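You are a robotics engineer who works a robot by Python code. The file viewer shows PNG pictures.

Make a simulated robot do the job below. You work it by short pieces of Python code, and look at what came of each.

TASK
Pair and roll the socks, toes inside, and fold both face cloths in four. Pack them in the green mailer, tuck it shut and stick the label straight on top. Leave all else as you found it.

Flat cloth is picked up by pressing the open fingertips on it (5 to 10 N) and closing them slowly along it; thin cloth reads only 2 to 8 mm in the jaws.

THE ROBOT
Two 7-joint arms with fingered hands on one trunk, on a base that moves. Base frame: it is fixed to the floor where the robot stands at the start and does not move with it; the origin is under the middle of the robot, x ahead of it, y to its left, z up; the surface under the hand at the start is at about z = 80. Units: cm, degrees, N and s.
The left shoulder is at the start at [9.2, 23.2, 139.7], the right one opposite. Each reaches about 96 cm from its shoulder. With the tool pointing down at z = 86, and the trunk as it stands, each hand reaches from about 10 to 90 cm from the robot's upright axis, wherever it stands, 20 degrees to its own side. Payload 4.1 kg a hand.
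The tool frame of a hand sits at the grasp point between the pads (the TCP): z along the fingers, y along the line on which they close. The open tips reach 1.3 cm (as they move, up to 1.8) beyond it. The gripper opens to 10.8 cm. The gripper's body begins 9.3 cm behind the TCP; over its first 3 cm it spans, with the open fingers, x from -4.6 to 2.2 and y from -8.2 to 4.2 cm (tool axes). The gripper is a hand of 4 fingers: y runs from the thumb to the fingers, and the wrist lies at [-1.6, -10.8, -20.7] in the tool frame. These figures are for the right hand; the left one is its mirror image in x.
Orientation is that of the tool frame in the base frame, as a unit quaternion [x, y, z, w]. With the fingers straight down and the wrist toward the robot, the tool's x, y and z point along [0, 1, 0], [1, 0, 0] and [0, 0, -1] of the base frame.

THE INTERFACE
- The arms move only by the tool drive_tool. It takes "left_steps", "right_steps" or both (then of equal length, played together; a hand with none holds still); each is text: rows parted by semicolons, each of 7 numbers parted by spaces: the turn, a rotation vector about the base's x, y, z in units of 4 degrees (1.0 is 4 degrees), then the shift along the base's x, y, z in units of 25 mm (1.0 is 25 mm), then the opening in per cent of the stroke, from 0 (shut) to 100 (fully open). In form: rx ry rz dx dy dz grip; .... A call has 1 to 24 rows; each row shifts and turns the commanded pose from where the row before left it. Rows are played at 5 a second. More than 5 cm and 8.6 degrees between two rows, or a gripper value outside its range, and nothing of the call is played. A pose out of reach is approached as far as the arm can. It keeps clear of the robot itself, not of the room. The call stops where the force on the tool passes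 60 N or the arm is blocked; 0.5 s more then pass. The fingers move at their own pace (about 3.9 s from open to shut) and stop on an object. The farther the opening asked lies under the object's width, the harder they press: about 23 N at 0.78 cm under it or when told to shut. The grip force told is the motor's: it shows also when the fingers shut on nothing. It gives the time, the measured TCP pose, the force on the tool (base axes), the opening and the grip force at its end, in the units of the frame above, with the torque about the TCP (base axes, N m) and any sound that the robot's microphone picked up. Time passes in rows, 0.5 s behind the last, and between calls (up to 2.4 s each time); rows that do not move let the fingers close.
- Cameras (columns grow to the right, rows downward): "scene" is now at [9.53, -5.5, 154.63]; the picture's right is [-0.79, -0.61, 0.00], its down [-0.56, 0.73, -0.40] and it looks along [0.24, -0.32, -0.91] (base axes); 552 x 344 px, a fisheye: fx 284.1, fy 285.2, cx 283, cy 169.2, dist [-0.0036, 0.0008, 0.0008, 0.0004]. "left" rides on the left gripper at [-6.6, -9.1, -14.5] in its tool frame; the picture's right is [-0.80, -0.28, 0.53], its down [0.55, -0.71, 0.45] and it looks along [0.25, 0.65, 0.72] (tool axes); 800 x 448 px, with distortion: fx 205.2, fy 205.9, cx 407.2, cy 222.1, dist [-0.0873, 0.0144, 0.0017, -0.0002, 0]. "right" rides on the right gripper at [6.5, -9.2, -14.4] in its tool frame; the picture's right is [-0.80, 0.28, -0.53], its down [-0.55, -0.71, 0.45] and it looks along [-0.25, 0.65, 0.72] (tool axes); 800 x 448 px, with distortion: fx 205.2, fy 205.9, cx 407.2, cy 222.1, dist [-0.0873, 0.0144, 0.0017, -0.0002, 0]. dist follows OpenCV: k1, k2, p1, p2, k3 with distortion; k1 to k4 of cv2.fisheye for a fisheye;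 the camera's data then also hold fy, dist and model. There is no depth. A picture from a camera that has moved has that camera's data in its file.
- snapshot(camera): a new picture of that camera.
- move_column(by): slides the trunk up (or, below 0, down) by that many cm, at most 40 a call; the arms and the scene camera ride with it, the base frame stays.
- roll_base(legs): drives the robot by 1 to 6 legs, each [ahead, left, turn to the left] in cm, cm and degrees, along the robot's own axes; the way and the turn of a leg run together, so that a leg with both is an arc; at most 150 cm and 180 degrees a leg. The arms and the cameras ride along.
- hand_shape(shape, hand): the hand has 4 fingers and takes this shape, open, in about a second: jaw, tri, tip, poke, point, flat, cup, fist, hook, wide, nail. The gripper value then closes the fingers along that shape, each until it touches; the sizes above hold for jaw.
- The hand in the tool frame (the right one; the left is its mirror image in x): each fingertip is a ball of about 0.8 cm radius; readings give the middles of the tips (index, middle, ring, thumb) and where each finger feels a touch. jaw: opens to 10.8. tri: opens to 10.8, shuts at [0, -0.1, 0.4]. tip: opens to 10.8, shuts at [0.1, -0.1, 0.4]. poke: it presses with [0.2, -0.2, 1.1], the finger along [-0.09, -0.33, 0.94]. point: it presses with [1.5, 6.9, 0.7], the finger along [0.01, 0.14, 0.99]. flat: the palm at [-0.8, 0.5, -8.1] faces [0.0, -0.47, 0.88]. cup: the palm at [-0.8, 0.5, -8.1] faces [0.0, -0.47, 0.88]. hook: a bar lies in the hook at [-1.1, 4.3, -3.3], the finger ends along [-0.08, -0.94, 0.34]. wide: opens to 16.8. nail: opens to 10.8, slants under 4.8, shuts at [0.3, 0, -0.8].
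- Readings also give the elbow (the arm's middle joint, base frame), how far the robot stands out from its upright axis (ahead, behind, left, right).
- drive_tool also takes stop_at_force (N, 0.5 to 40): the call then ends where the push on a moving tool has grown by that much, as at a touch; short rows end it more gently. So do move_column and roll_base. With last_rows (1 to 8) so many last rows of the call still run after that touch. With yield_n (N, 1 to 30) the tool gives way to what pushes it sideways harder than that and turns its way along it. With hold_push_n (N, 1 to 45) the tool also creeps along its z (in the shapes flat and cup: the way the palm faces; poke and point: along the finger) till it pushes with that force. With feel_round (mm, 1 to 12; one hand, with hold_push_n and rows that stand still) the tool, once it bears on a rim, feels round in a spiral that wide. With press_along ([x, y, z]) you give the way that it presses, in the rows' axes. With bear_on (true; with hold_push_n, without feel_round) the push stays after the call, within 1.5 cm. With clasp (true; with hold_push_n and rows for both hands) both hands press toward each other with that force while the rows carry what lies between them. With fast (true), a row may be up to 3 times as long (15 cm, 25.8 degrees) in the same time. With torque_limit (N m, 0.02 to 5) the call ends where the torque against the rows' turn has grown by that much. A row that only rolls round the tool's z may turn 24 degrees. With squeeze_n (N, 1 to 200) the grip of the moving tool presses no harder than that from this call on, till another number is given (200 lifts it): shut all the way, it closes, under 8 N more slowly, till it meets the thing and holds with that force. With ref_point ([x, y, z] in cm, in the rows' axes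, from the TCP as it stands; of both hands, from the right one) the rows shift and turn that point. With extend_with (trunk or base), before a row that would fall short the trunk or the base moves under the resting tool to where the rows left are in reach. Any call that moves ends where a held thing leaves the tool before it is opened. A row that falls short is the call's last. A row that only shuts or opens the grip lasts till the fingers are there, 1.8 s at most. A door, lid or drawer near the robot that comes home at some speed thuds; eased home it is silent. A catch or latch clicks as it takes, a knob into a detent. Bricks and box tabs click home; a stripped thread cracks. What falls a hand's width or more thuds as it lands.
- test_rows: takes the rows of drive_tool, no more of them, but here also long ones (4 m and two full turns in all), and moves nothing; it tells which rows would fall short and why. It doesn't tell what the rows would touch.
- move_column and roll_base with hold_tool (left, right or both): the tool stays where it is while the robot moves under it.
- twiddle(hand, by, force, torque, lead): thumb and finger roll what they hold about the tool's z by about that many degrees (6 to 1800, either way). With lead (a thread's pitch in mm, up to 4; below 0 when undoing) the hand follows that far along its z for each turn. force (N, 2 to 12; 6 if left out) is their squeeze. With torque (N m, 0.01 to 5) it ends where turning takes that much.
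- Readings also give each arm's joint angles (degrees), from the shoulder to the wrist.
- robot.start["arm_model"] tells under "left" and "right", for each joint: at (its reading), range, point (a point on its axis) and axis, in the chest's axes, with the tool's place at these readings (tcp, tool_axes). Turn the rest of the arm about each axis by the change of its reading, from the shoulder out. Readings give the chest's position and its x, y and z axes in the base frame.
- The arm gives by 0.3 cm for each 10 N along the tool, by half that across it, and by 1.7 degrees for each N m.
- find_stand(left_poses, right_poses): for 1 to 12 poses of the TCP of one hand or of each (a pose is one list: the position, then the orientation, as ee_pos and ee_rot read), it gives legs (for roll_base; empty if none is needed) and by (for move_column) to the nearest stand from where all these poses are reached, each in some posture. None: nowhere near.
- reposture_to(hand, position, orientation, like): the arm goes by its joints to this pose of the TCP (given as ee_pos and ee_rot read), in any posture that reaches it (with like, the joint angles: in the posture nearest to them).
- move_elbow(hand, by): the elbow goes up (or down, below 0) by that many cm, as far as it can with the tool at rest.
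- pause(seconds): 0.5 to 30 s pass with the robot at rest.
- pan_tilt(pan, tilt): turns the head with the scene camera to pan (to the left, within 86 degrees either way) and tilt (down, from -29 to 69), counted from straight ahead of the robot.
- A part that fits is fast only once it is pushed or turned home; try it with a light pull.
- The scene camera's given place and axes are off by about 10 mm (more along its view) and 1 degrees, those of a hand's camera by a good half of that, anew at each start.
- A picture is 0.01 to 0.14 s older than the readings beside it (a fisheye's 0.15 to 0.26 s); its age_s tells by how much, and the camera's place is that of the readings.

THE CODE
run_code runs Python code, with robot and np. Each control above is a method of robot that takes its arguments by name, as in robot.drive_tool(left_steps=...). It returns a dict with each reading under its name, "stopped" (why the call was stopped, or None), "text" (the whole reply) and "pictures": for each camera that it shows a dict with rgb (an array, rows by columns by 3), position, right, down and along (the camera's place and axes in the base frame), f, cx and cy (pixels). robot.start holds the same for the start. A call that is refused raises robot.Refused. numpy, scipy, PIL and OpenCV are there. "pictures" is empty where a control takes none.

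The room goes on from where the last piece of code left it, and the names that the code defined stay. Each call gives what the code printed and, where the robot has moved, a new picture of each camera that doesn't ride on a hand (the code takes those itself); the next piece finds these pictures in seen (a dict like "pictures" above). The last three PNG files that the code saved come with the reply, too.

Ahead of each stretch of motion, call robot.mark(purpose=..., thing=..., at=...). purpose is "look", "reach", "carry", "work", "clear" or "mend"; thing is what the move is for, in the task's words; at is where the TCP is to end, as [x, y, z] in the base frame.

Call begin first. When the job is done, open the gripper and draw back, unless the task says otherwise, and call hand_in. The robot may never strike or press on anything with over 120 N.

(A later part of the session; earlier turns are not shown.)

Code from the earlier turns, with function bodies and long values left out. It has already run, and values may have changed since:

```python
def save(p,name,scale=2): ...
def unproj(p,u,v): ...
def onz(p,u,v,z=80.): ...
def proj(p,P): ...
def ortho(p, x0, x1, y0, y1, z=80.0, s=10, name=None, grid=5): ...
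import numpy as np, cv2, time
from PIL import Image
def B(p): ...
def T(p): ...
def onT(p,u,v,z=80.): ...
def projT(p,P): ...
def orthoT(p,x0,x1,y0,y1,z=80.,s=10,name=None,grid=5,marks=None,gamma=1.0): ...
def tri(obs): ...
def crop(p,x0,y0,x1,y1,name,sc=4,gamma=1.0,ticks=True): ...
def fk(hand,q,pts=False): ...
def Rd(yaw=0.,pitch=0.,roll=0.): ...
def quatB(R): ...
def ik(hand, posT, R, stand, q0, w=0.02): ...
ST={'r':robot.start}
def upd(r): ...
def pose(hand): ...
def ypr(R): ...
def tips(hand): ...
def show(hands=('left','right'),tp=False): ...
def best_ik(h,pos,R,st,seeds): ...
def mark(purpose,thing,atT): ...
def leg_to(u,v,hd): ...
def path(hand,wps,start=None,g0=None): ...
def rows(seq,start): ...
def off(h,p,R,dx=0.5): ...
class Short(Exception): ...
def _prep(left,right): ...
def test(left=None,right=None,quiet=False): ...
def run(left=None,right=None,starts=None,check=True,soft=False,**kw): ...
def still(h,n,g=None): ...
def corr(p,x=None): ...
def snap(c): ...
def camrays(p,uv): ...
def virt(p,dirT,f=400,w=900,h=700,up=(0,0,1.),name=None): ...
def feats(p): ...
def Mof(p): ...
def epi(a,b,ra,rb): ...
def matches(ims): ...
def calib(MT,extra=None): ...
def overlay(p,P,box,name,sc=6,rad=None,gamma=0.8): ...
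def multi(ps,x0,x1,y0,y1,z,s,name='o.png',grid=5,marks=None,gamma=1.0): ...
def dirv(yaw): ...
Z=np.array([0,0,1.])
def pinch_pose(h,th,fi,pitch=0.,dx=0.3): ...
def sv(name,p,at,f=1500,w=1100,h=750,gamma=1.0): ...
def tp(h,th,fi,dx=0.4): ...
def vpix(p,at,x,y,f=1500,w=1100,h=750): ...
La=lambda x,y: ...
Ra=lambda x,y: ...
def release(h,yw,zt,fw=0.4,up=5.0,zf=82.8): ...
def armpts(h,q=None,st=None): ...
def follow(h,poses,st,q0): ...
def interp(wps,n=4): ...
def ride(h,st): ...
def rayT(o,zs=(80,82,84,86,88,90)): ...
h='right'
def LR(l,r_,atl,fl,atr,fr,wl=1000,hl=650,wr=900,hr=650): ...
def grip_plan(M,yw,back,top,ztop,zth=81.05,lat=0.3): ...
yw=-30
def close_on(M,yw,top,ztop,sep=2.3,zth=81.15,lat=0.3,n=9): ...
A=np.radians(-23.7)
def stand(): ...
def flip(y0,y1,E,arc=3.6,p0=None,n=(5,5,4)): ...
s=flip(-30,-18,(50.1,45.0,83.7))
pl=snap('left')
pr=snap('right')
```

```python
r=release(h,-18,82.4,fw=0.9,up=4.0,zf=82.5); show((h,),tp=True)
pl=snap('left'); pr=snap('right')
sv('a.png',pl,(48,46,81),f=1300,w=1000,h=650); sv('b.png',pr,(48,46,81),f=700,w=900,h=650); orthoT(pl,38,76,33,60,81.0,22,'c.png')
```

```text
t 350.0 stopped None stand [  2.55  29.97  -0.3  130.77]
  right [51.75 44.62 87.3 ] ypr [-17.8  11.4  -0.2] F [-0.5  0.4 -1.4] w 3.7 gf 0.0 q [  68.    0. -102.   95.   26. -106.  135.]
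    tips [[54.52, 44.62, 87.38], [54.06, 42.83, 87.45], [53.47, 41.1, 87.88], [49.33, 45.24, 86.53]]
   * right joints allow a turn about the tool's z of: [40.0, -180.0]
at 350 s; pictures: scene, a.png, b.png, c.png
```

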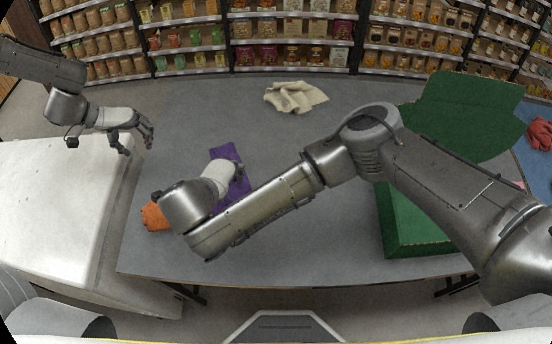

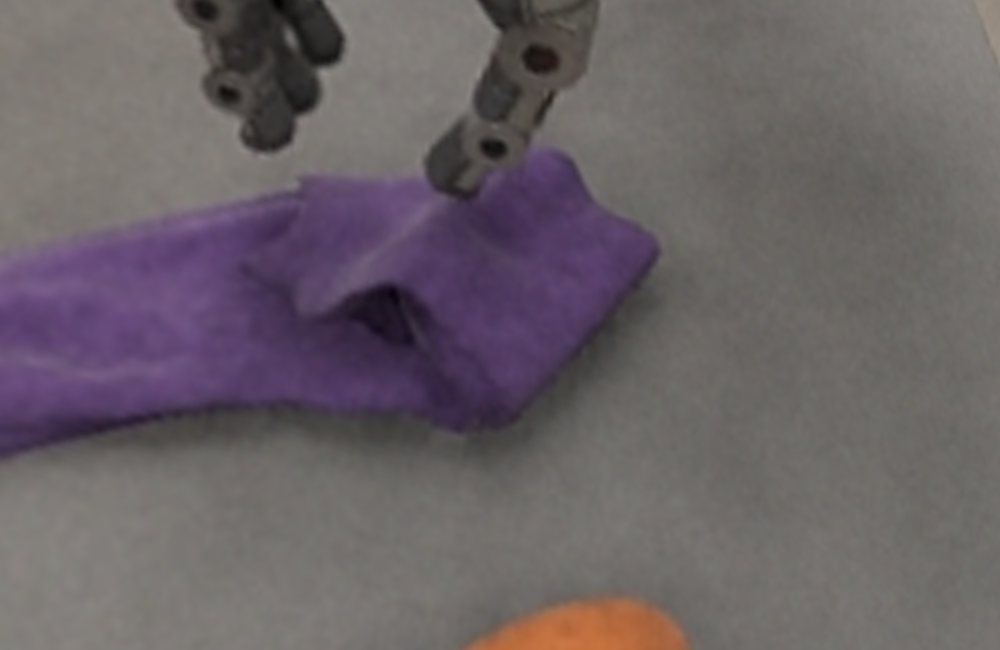

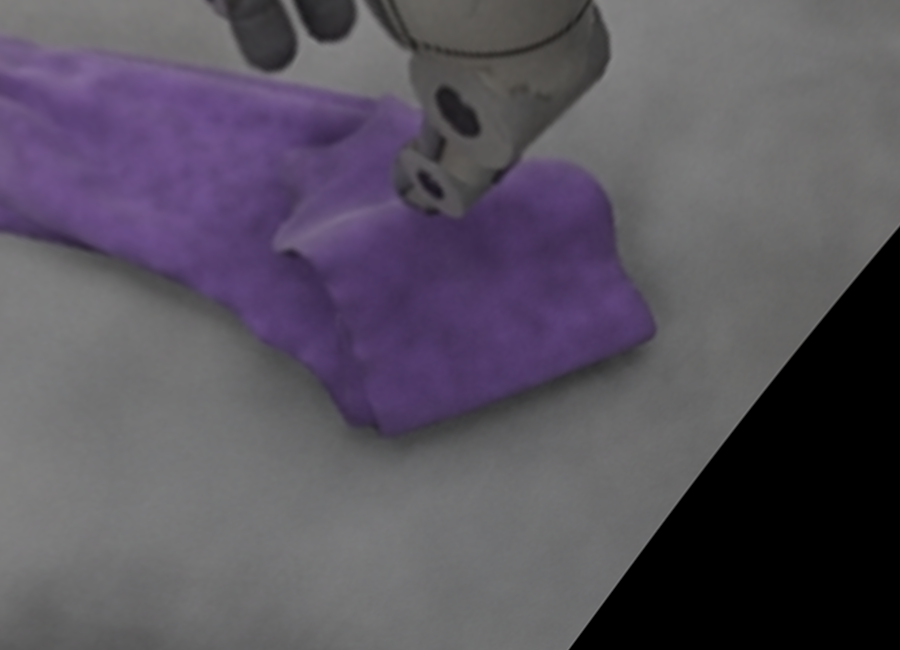

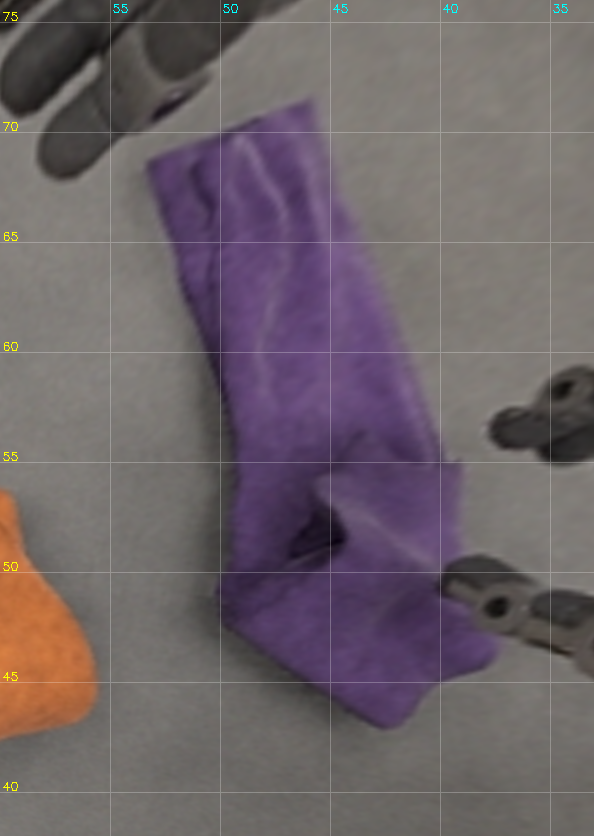

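```python
for nm,l,r_ in [('rear left',(505,423),(390,435)),('rear right',(658,245),(655,332)),('hump left',(392,285),(290,250)),('horn R',(300,178),(385,97)),('horn L',(245,265),(275,155)),('right bump',(560,155),(590,172)),('horn L2',(300,315),(275,243))]:
    print(nm,*LR(l,r_,(48,46,81),1300,(48,46,81),700))
def enh(im,name):
    g=cv2.cvtColor(im,cv2.COLOR_RGB2LAB); g[...,0]=cv2.createCLAHE(3.0,(4,4)).apply(g[...,0]); Image.fromarray(cv2.cvtColor(g,cv2.COLOR_LAB2RGB)).save(name)
enh(sv(None,pl,(51,44,82),f=2400,w=1100,h=750)[0],'a.png'); enh(sv(None,pr,(51,44,82),f=1300,w=1100,h=750)[0],'b.png')
print(T(pl['position']),T(pr['position']))
```

```text
rear left [47.7 49.7 80.6] [0.13, 0.13]
rear right [42.9 43.1 81.7] [0.12, 0.12]
hump left [51.  48.4 85.3] [0.17, 0.17]
horn R [54.8 40.  81.6] [0.1, 0.1]
horn L [56.  44.4 81.9] [0.0, 0.0]
right bump [46.3 41.3 84.2] [0.24, 0.24]
horn L2 [53.8 47.  82.2] [0.21, 0.21]
[ 47.49  73.43 110.31] [42.63 53.93 99.81]
at 350 s; pictures: a.png, b.png
```

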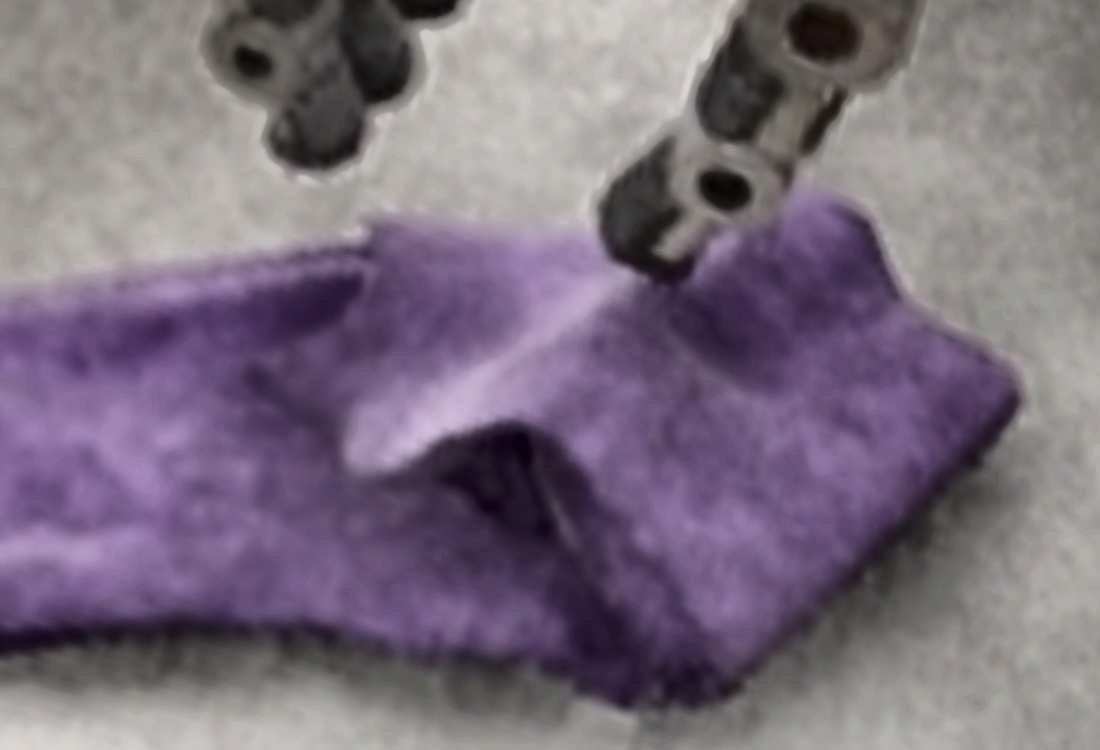

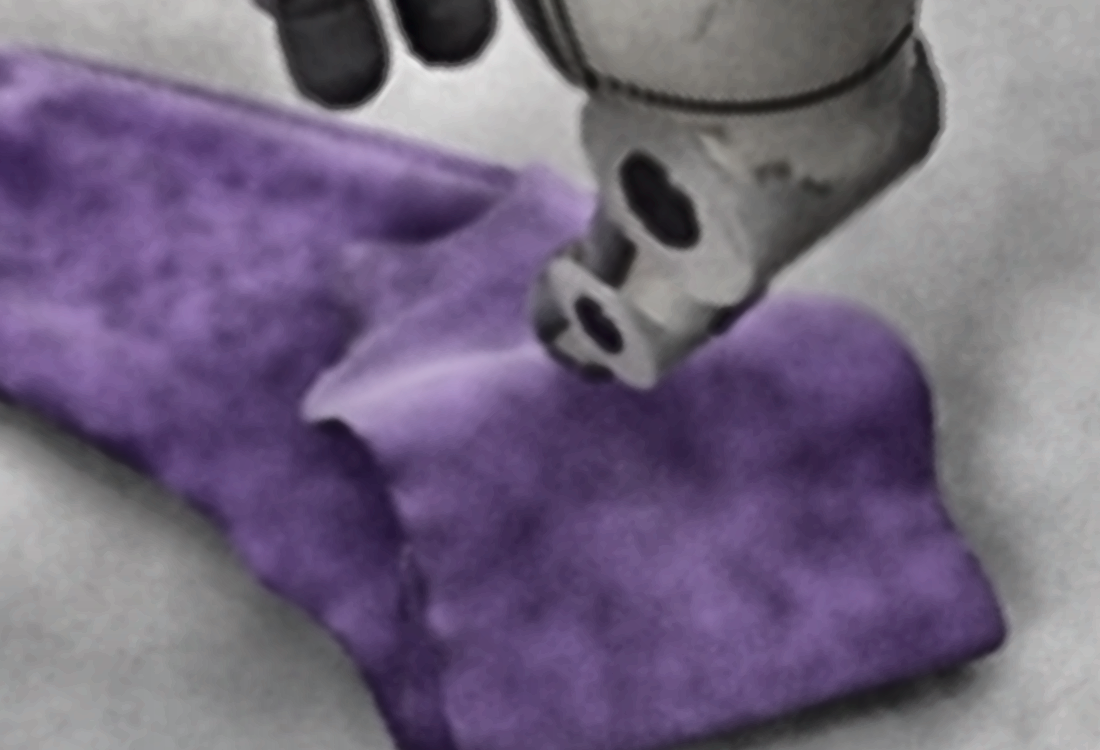

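```python
yw=-26; d=dirv(yw); C=np.array([50.6,44.5,0])
Q0=tp(h,C-2.9*d+85*Z,C+2.9*d+85.2*Z); Q1=tp(h,C-2.7*d+82.1*Z,C+2.7*d+82.2*Z); Q2=tp(h,C-0.7*d+82.2*Z,C+1.3*d+82.2*Z)
s=path(h,[(*Q0,3),(*Q1,5),(*Q2,9),(None,None,0,2),(None,None,0,1)])
r=run(right=s,soft=True); show((h,),tp=True)
pl=snap('left'); pr=snap('right')
enh(sv(None,pl,(50,45,82),f=1500,w=1000,h=650)[0],'a.png'); enh(sv(None,pr,(50,45,82),f=750,w=900,h=650)[0],'b.png')
```

```text
t 354.4 stopped None stand [  2.54  29.96  -0.3  130.89]
  right [51.01 44.74 82.63] ypr [-26.2   0.   -0.3] F [-0.4  1.5 -0.5] w 0.43 gf 22.8 q [  62.   -0.  -98.   88.   32. -101.  136.]
    tips [[52.34, 45.17, 82.22], [51.47, 43.41, 82.18], [50.3, 42.04, 82.54], [50.51, 45.22, 82.53]]
   * left_mean force: [-1.66, 1.18, -1.45]
   * right_mean force: [0.02, 1.58, -0.6]
   * right joints allow a turn about the tool's z of: [60.0, -200.0]
at 355 s; pictures: scene, a.png, b.png
```

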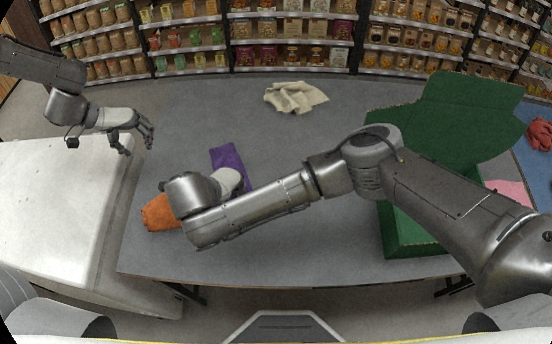

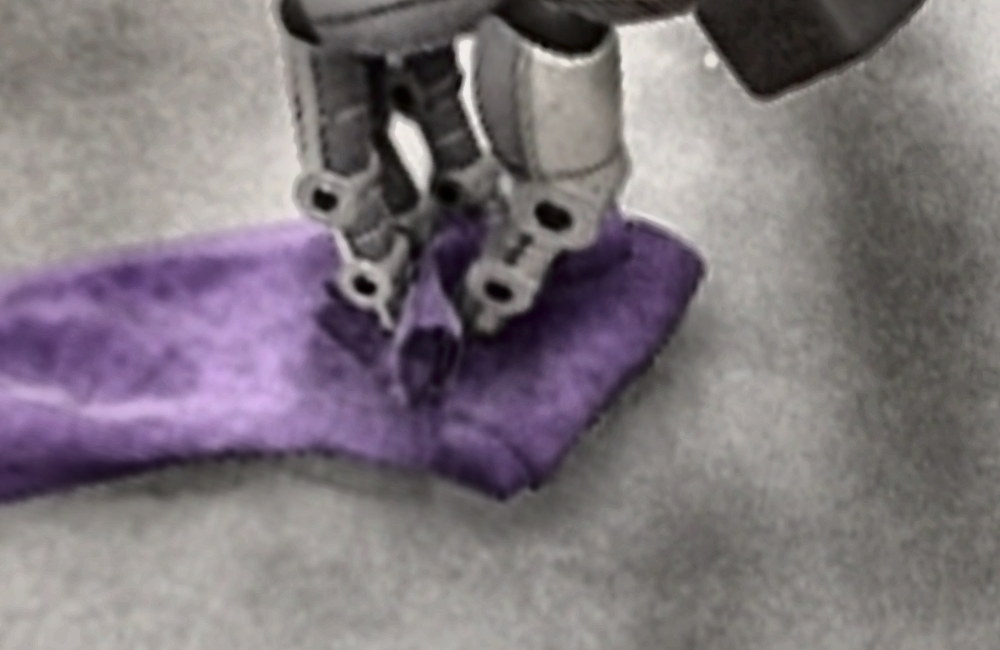

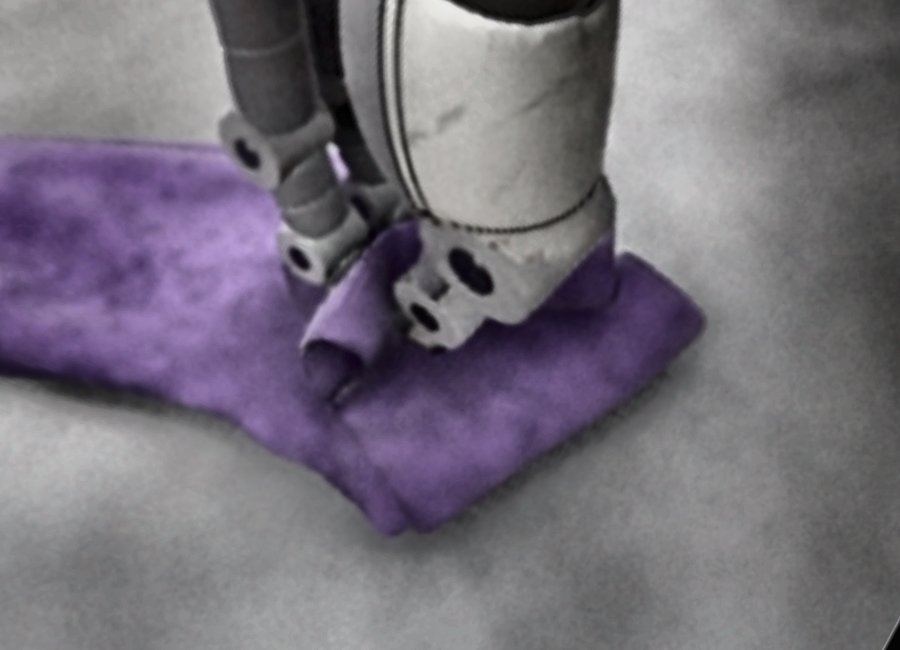

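```python
b=pose(h)[0].copy()
s=path(h,[(b-1.0*d+2.2*Z,Rd(yw,-5),0,3),(b-3.8*d+4.0*Z,Rd(yw+4,-18),0,4)])
r=run(right=s,soft=True); show((h,),tp=True)
pl=snap('left'); pr=snap('right')
enh(sv(None,pl,(48,45,83),f=1500,w=1000,h=650)[0],'a.png'); enh(sv(None,pr,(48,45,83),f=750,w=900,h=650)[0],'b.png')
```

```text
t 356.5 stopped None stand [  2.56  29.94  -0.3  130.91]
  right [47.61 46.4  86.66] ypr [-21.9 -18.2   0.4] F [ 0.8 -0.6 -0.4] w 0.19 gf 22.8 q [ 62.   4. -87.  97.  43. -97. 127.]
    tips [[48.66, 46.85, 85.82], [47.9, 45.19, 86.02], [46.8, 43.67, 86.52], [47.12, 46.91, 86.75]]
   * right joints allow a turn about the tool's z of: [60.0, -200.0]
at 357 s; pictures: scene, a.png, b.png
```

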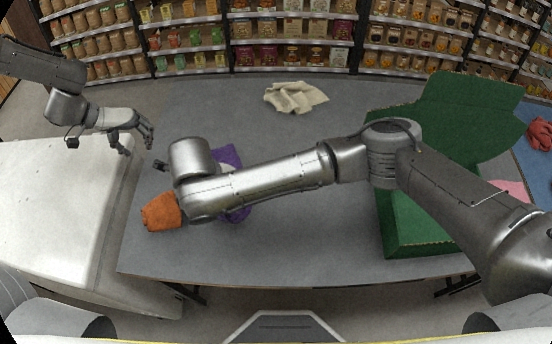

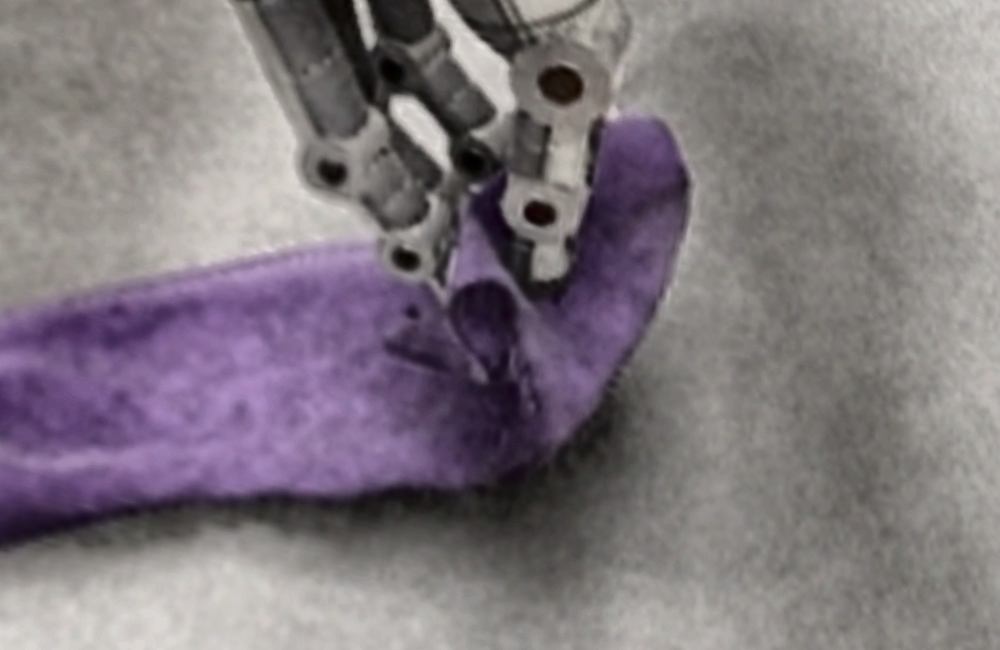

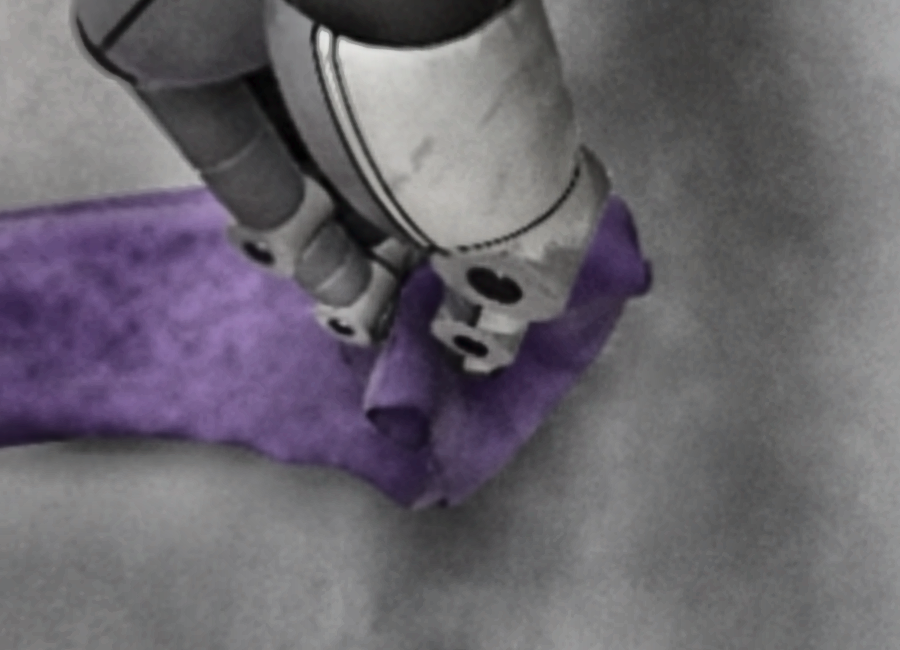

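```python
s=path(h,[((47.6,46.4,85.7),Rd(-18,-52),0,5),((48.1,46.2,84.3),Rd(-16,-54),0,3),((50.8,45.3,83.5),Rd(-12,-54),0,5)])
r=run(right=s,soft=True); show((h,),tp=True)
pl=snap('left'); pr=snap('right')
enh(sv(None,pl,(48,45,83),f=1500,w=1000,h=650)[0],'a.png'); enh(sv(None,pr,(48,45,83),f=750,w=900,h=650)[0],'b.png')
```

```text
t 359.9 stopped None stand [  2.6   29.94  -0.3  130.86]
  right [50.84 45.3  83.44] ypr [-12.2 -54.   -0.4] F [-0.6  1.8 -1.6] w 0.06 gf 23.4 q [ 60.   3. -72.  68.  75. -85.  85.]
    tips [[51.18, 46.25, 82.42], [50.78, 44.37, 82.42], [50.37, 42.55, 83.3], [50.44, 45.69, 83.89]]
   * right joints allow a turn about the tool's z of: [30.0, -90.0]
at 362 s; pictures: scene, a.png, b.png
```

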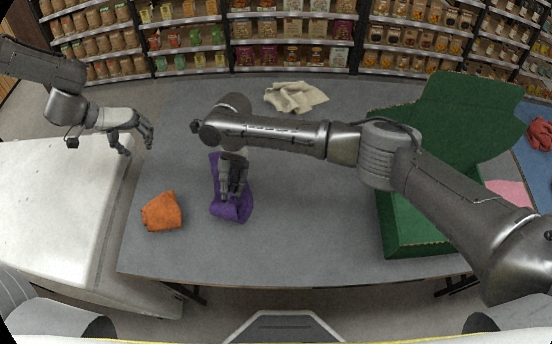

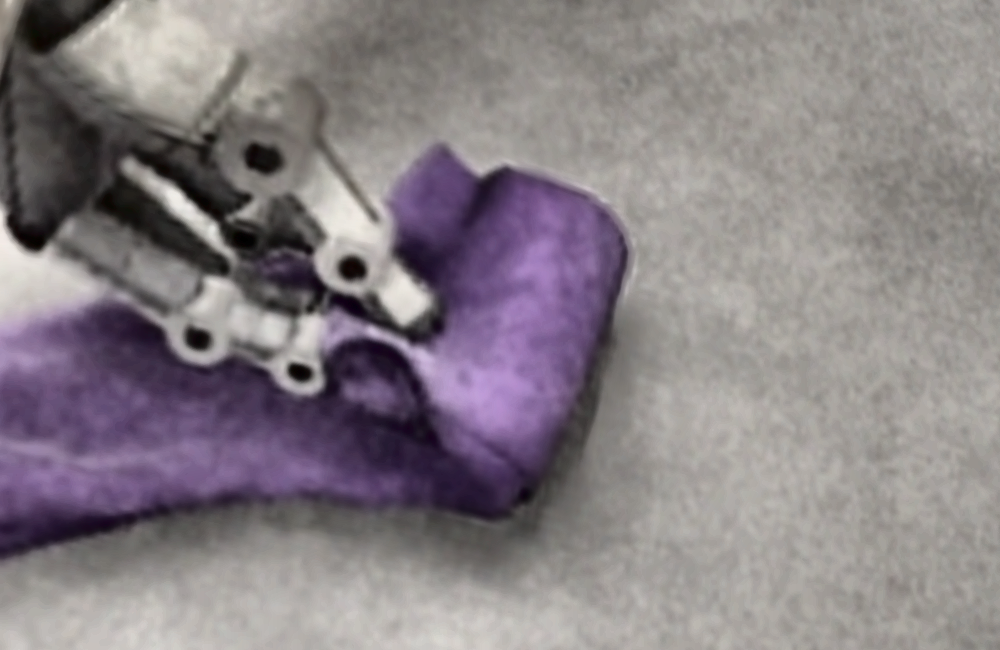

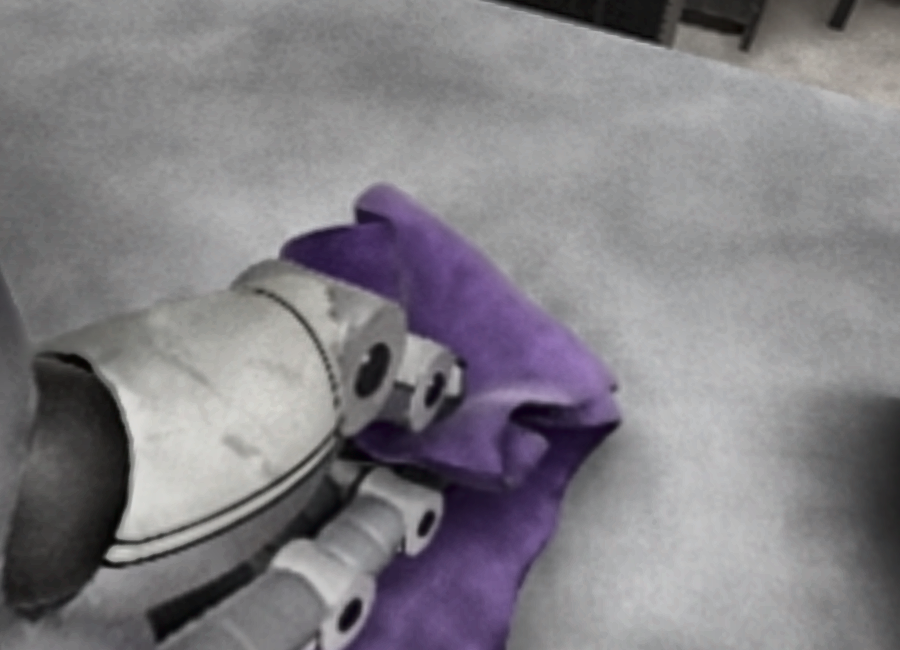

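```python
r=release(h,-12,82.4,fw=0.4,up=4.0,zf=82.7); show((h,),tp=True)
pl=snap('left'); pr=snap('right')
enh(sv(None,pl,(49,45,82),f=1500,w=1000,h=650)[0],'a.png'); enh(sv(None,pr,(49,45,82),f=750,w=900,h=650)[0],'b.png'); orthoT(pl,38,76,33,60,81.0,22,'c.png')
```

```text
t 367.2 stopped None stand [  2.54  29.94  -0.3  130.88]
  right [52.37 45.3  87.29] ypr [-11.6  11.6  -0.2] F [-0.7  0.9 -0.7] w 3.74 gf 0.0 q [  64.    2. -100.   95.   19. -104.  126.]
    tips [[55.12, 45.64, 87.43], [54.75, 43.96, 87.43], [54.41, 42.04, 87.86], [49.81, 45.65, 86.57]]
   * right joints allow a turn about the tool's z of: [50.0, -170.0]
at 368 s; pictures: scene, a.png, b.png, c.png
```

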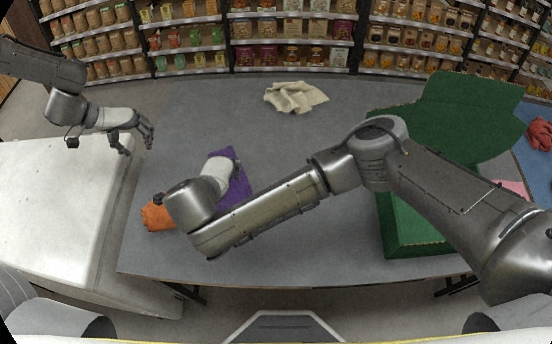

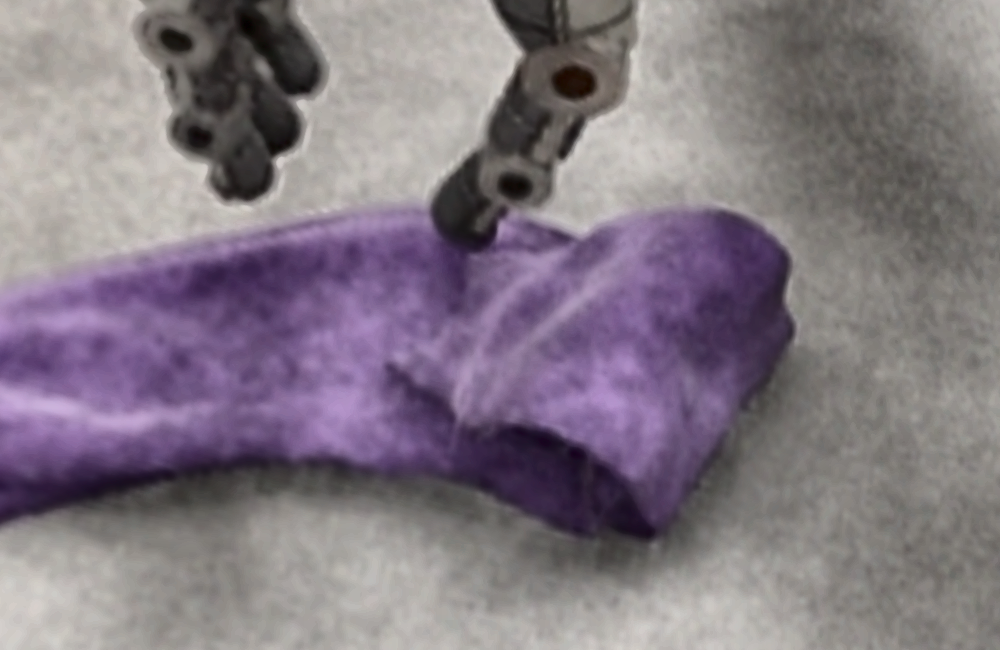

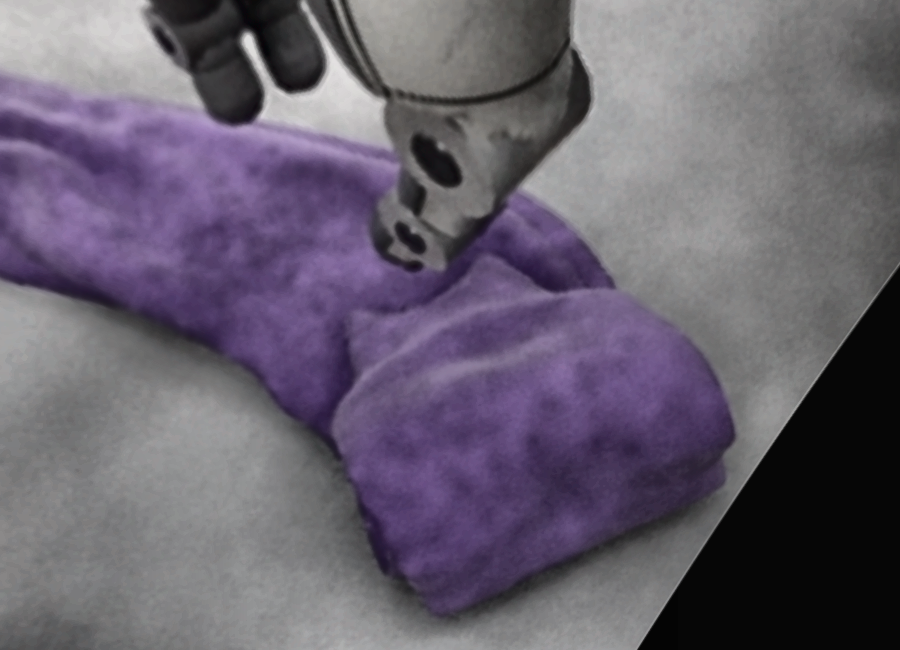

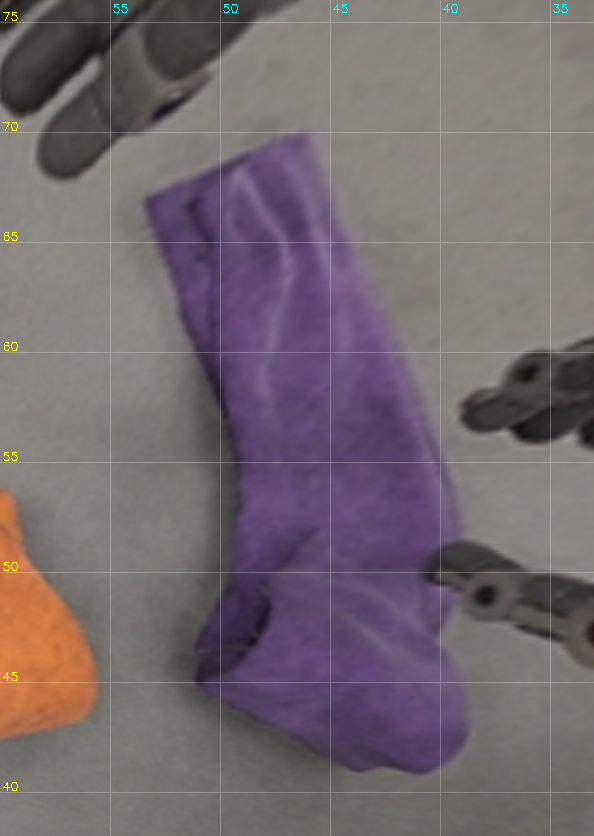

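```python
for nm,l,r_ in [('rear left',(655,537),(445,612)),('rear right',(793,332),(724,482)),('horn L',(388,365),(350,313)),('front left',(462,420),(335,425))]:
    print(nm,*LR(l,r_,(49,45,82),1500,(49,45,82),750))
yw=-24; M=(43.0,47.3)
A0,A1,A2=grip_plan(M,yw,1.4,5.0,82.0)
A0=(A0[0]+1.0*Z,A0[1],A0[2])
s=path(h,[(*A0,5),(*A1,5),(*A2,3)])
r=run(right=s); show((h,),tp=True)
pl=snap('left'); pr=snap('right')
enh(sv(None,pl,(47,46,82),f=1500,w=1000,h=650)[0],'a.png'); enh(sv(None,pr,(47,46,82),f=750,w=900,h=650)[0],'b.png')
```

```text
rear left [44.7 50.8 80.5] [0.13, 0.13]
rear right [40.9 43.9 81.1] [0.08, 0.08]
horn L [51.9 46.1 81.3] [0.08, 0.08]
front left [49.5 49.2 82.6] [0.28, 0.28]
t 370.8 stopped None stand [  2.51  29.99  -0.3  130.92]
  right [44.93 47.33 81.87] ypr [-24.1   8.5   0.1] F [-2.1  1.   0.4] w 5.06 gf 0.1 q [  61.   -8. -106.   88.   28. -109.  143.]
    tips [[48.32, 46.84, 81.97], [47.55, 45.19, 81.99], [46.87, 43.54, 82.31], [41.9, 48.33, 81.05]]
   * right joints allow a turn about the tool's z of: [30.0, -190.0]
at 371 s; pictures: scene, a.png, b.png
```

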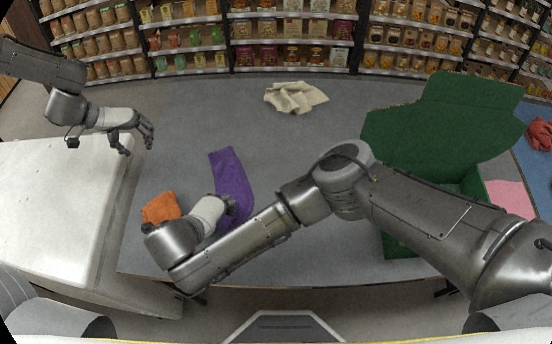

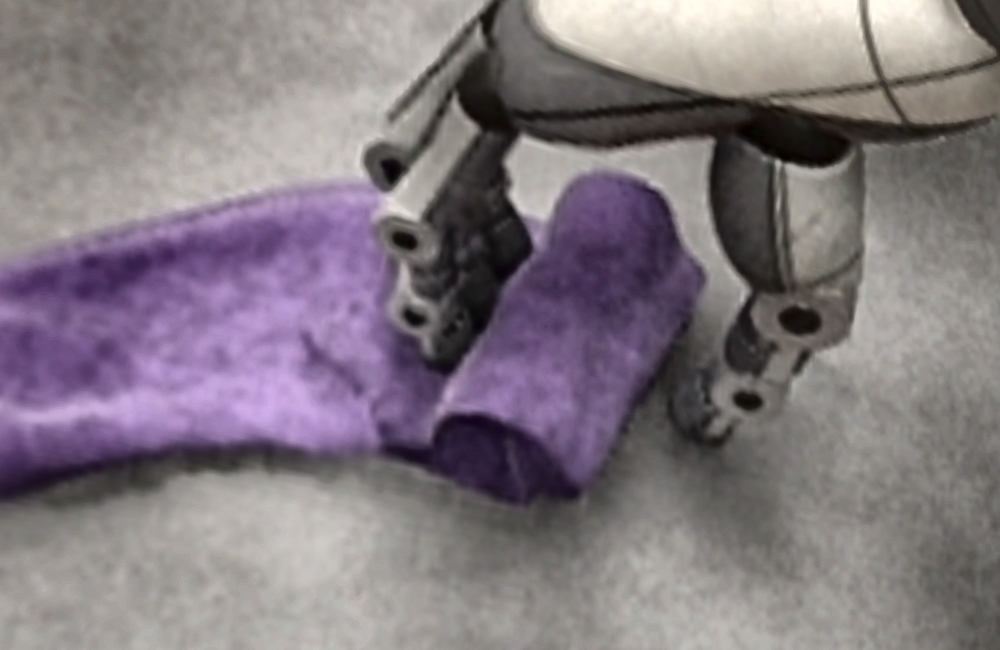

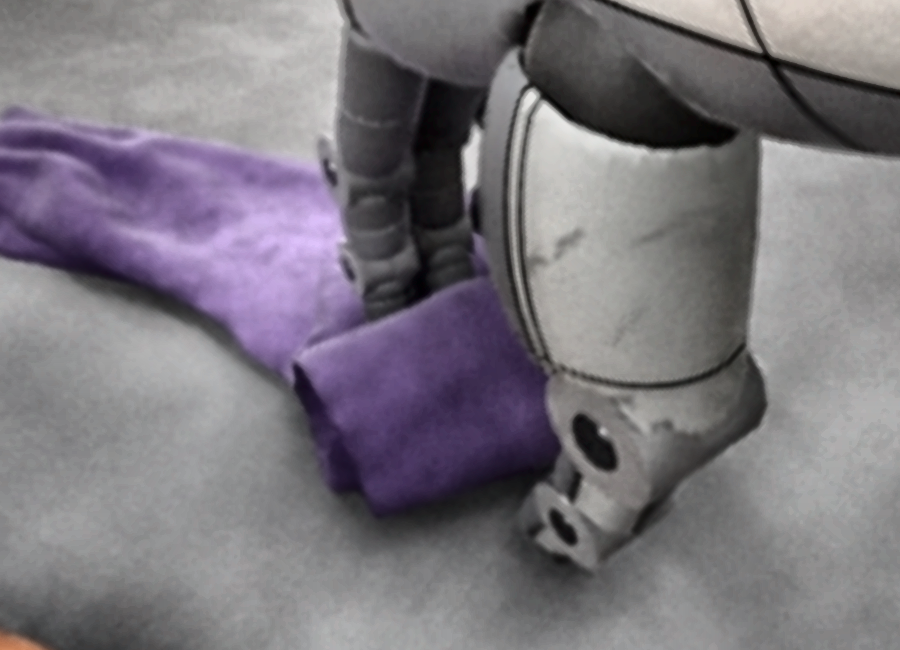

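```python
Q=close_on(M,yw,4.7,81.95,zth=81.2)
r=run(right=path(h,[(*Q,10),(None,None,0,2),(None,None,0,1)]),soft=True); show((h,))
b=pose(h)[0]
s=flip(-24,-3,(53.2,45.3,83.8),arc=4.0,n=(5,5,4))
r=run(right=s,soft=True); show((h,),tp=True)
pl=snap('left'); pr=snap('right')
enh(sv(None,pl,(51,45,82),f=1500,w=1000,h=650)[0],'a.png'); enh(sv(None,pr,(51,45,82),f=750,w=900,h=650)[0],'b.png')
```

```text
t 374.6 stopped None stand [  2.48  29.98  -0.3  130.86]
  right [46.38 46.49 81.98] ypr [-24.1  17.7   0.1] F [-1.9 -0.1  1.6] w 1.36 gf 22.9 q [  55.  -10. -106.   82.   16. -114.  138.]
   * left_mean force: [-0.65, 1.7, -1.0]
   * right_mean force: [-1.8, 0.71, 1.61]
   * right joints allow a turn about the tool's z of: [10.0, -160.0]
t 378.2 stopped None stand [  2.59  29.92  -0.3  130.83]
  right [53.22 45.27 83.74] ypr [ -2.9 -53.7   0.1] F [ 0.8  2.7 -0.7] w 0.78 gf 23.3 q [ 65.  -2. -73.  57.  78. -85.  70.]
    tips [[53.63, 46.05, 82.53], [53.68, 44.23, 82.38], [53.46, 42.49, 83.01], [52.64, 45.43, 84.22]]
   * right joints allow a turn about the tool's z of: [20.0, -70.0]
at 378 s; pictures: scene, a.png, b.png
```

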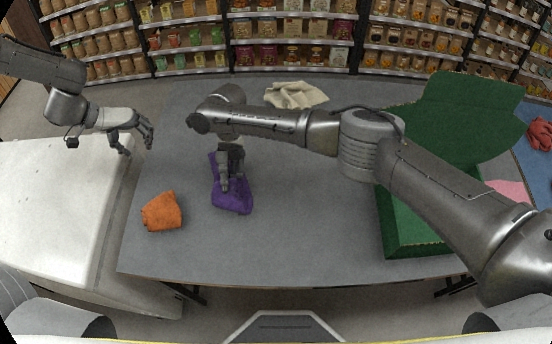

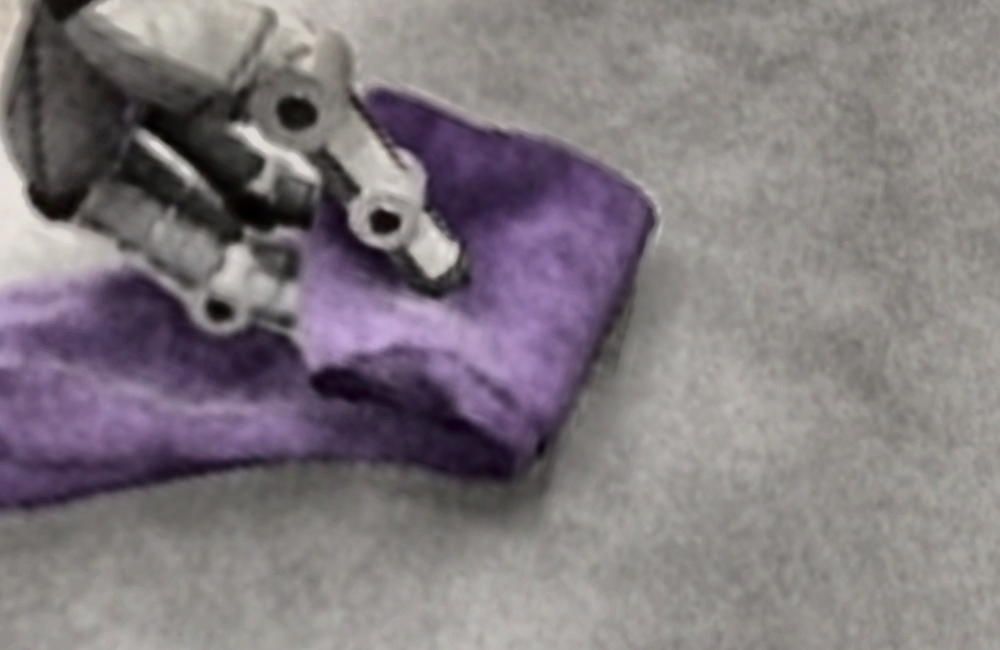

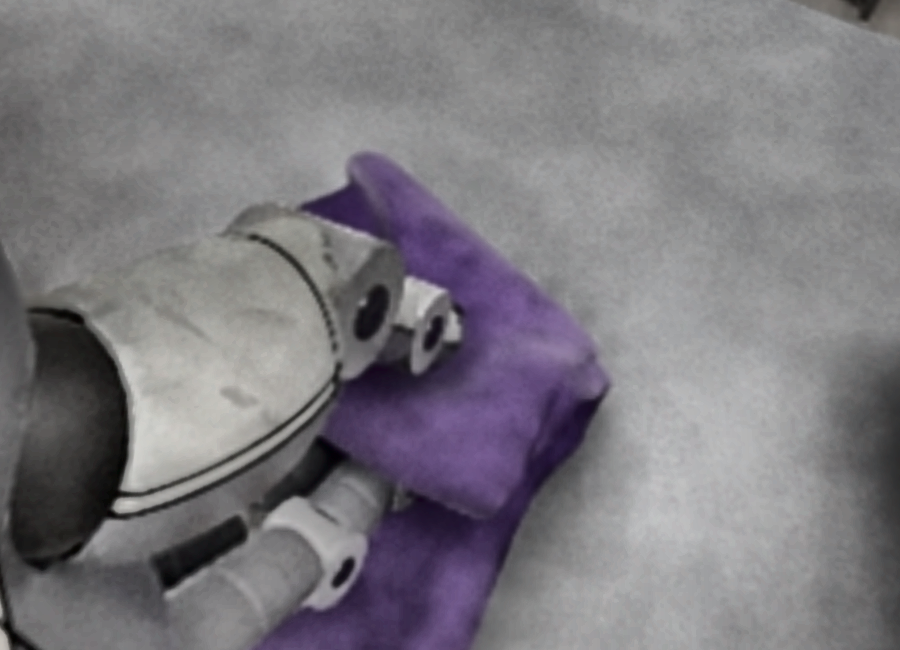

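```python
r=release(h,-3,82.5,fw=0.8,up=4.0,zf=82.6); show((h,),tp=True)
pl=snap('left'); pr=snap('right')
enh(sv(None,pl,(52,45,82),f=1500,w=1000,h=650)[0],'a.png'); enh(sv(None,pr,(52,45,82),f=750,w=900,h=650)[0],'b.png'); orthoT(pl,38,76,33,60,81.0,22,'c.png')
```

```text
t 382.2 stopped None stand [  2.55  29.94  -0.3  130.85]
  right [55.09 45.4  87.42] ypr [-2.7 11.3  0.2] F [-1.9  0.  -1.7] w 3.58 gf 0.0 q [ 64.   6. -99.  95.  14. -94. 118.]
    tips [[57.66, 46.16, 87.47], [57.64, 44.24, 87.46], [57.59, 42.39, 87.83], [52.46, 45.38, 86.59]]
   * right joints allow a turn about the tool's z of: [70.0, -170.0]
at 382 s; pictures: scene, a.png, b.png, c.png
```

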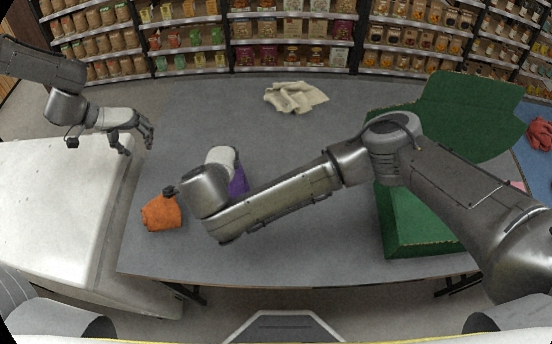

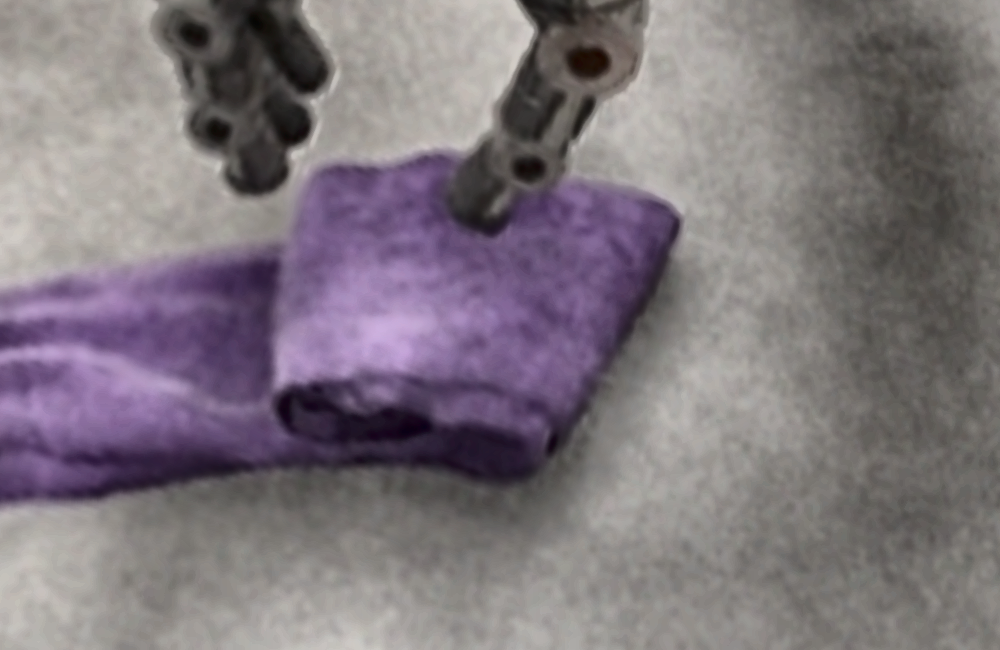

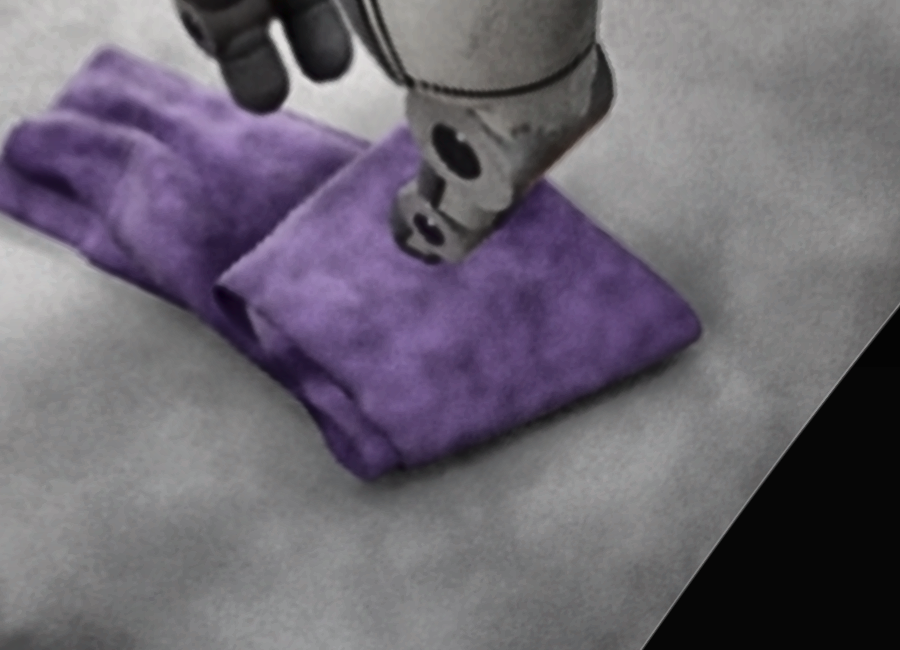

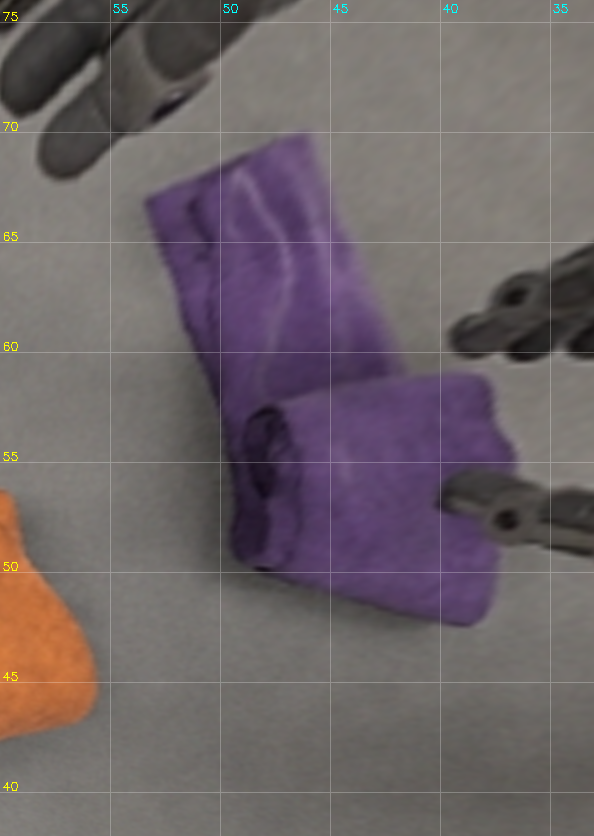

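```python
yw=-8; M=(48.8,44.2)
A0,A1,A2=grip_plan(M,yw,1.4,5.4,82.15)
s=path(h,[(*A0,4),(*A1,4),(*A2,3)])
r=run(right=s); show((h,))
Q=close_on(M,yw,5.1,82.1,zth=81.2,sep=2.6)
r=run(right=path(h,[(*Q,10),(None,None,0,2),(None,None,0,1)]),soft=True); show((h,),tp=True)
pl=snap('left'); pr=snap('right')
enh(sv(None,pl,(54,45,82),f=1500,w=1000,h=650)[0],'a.png'); enh(sv(None,pr,(54,45,82),f=750,w=900,h=650)[0],'b.png')
```

```text
t 385.0 stopped None stand [  2.49  29.93  -0.3  130.91]
  right [50.82 44.67 82.06] ypr [-8.4  9.2 -0.1] F [-1.1  1.   2.5] w 5.42 gf 0.1 q [  58.    2. -103.   91.   13.  -97.  124.]
   * right joints allow a turn about the tool's z of: [60.0, -180.0]
t 388.2 stopped None stand [  2.45  29.93  -0.3  130.9 ]
  right [52.45 44.51 82.  ] ypr [-8.1 19.  -0. ] F [-2.8  0.7  4.4] w 1.5 gf 23.0 q [  58.    0. -107.   87.    6.  -99.  127.]
    tips [[54.24, 45.18, 82.07], [53.98, 43.3, 82.04], [53.31, 41.48, 82.32], [51.97, 44.86, 81.76]]
   * left_mean force: [0.17, 1.01, -1.24]
   * right_mean force: [-2.32, 1.69, 4.26]
   * right joints allow a turn about the tool's z of: [50.0, -180.0]
at 390 s; pictures: scene, a.png, b.png
```

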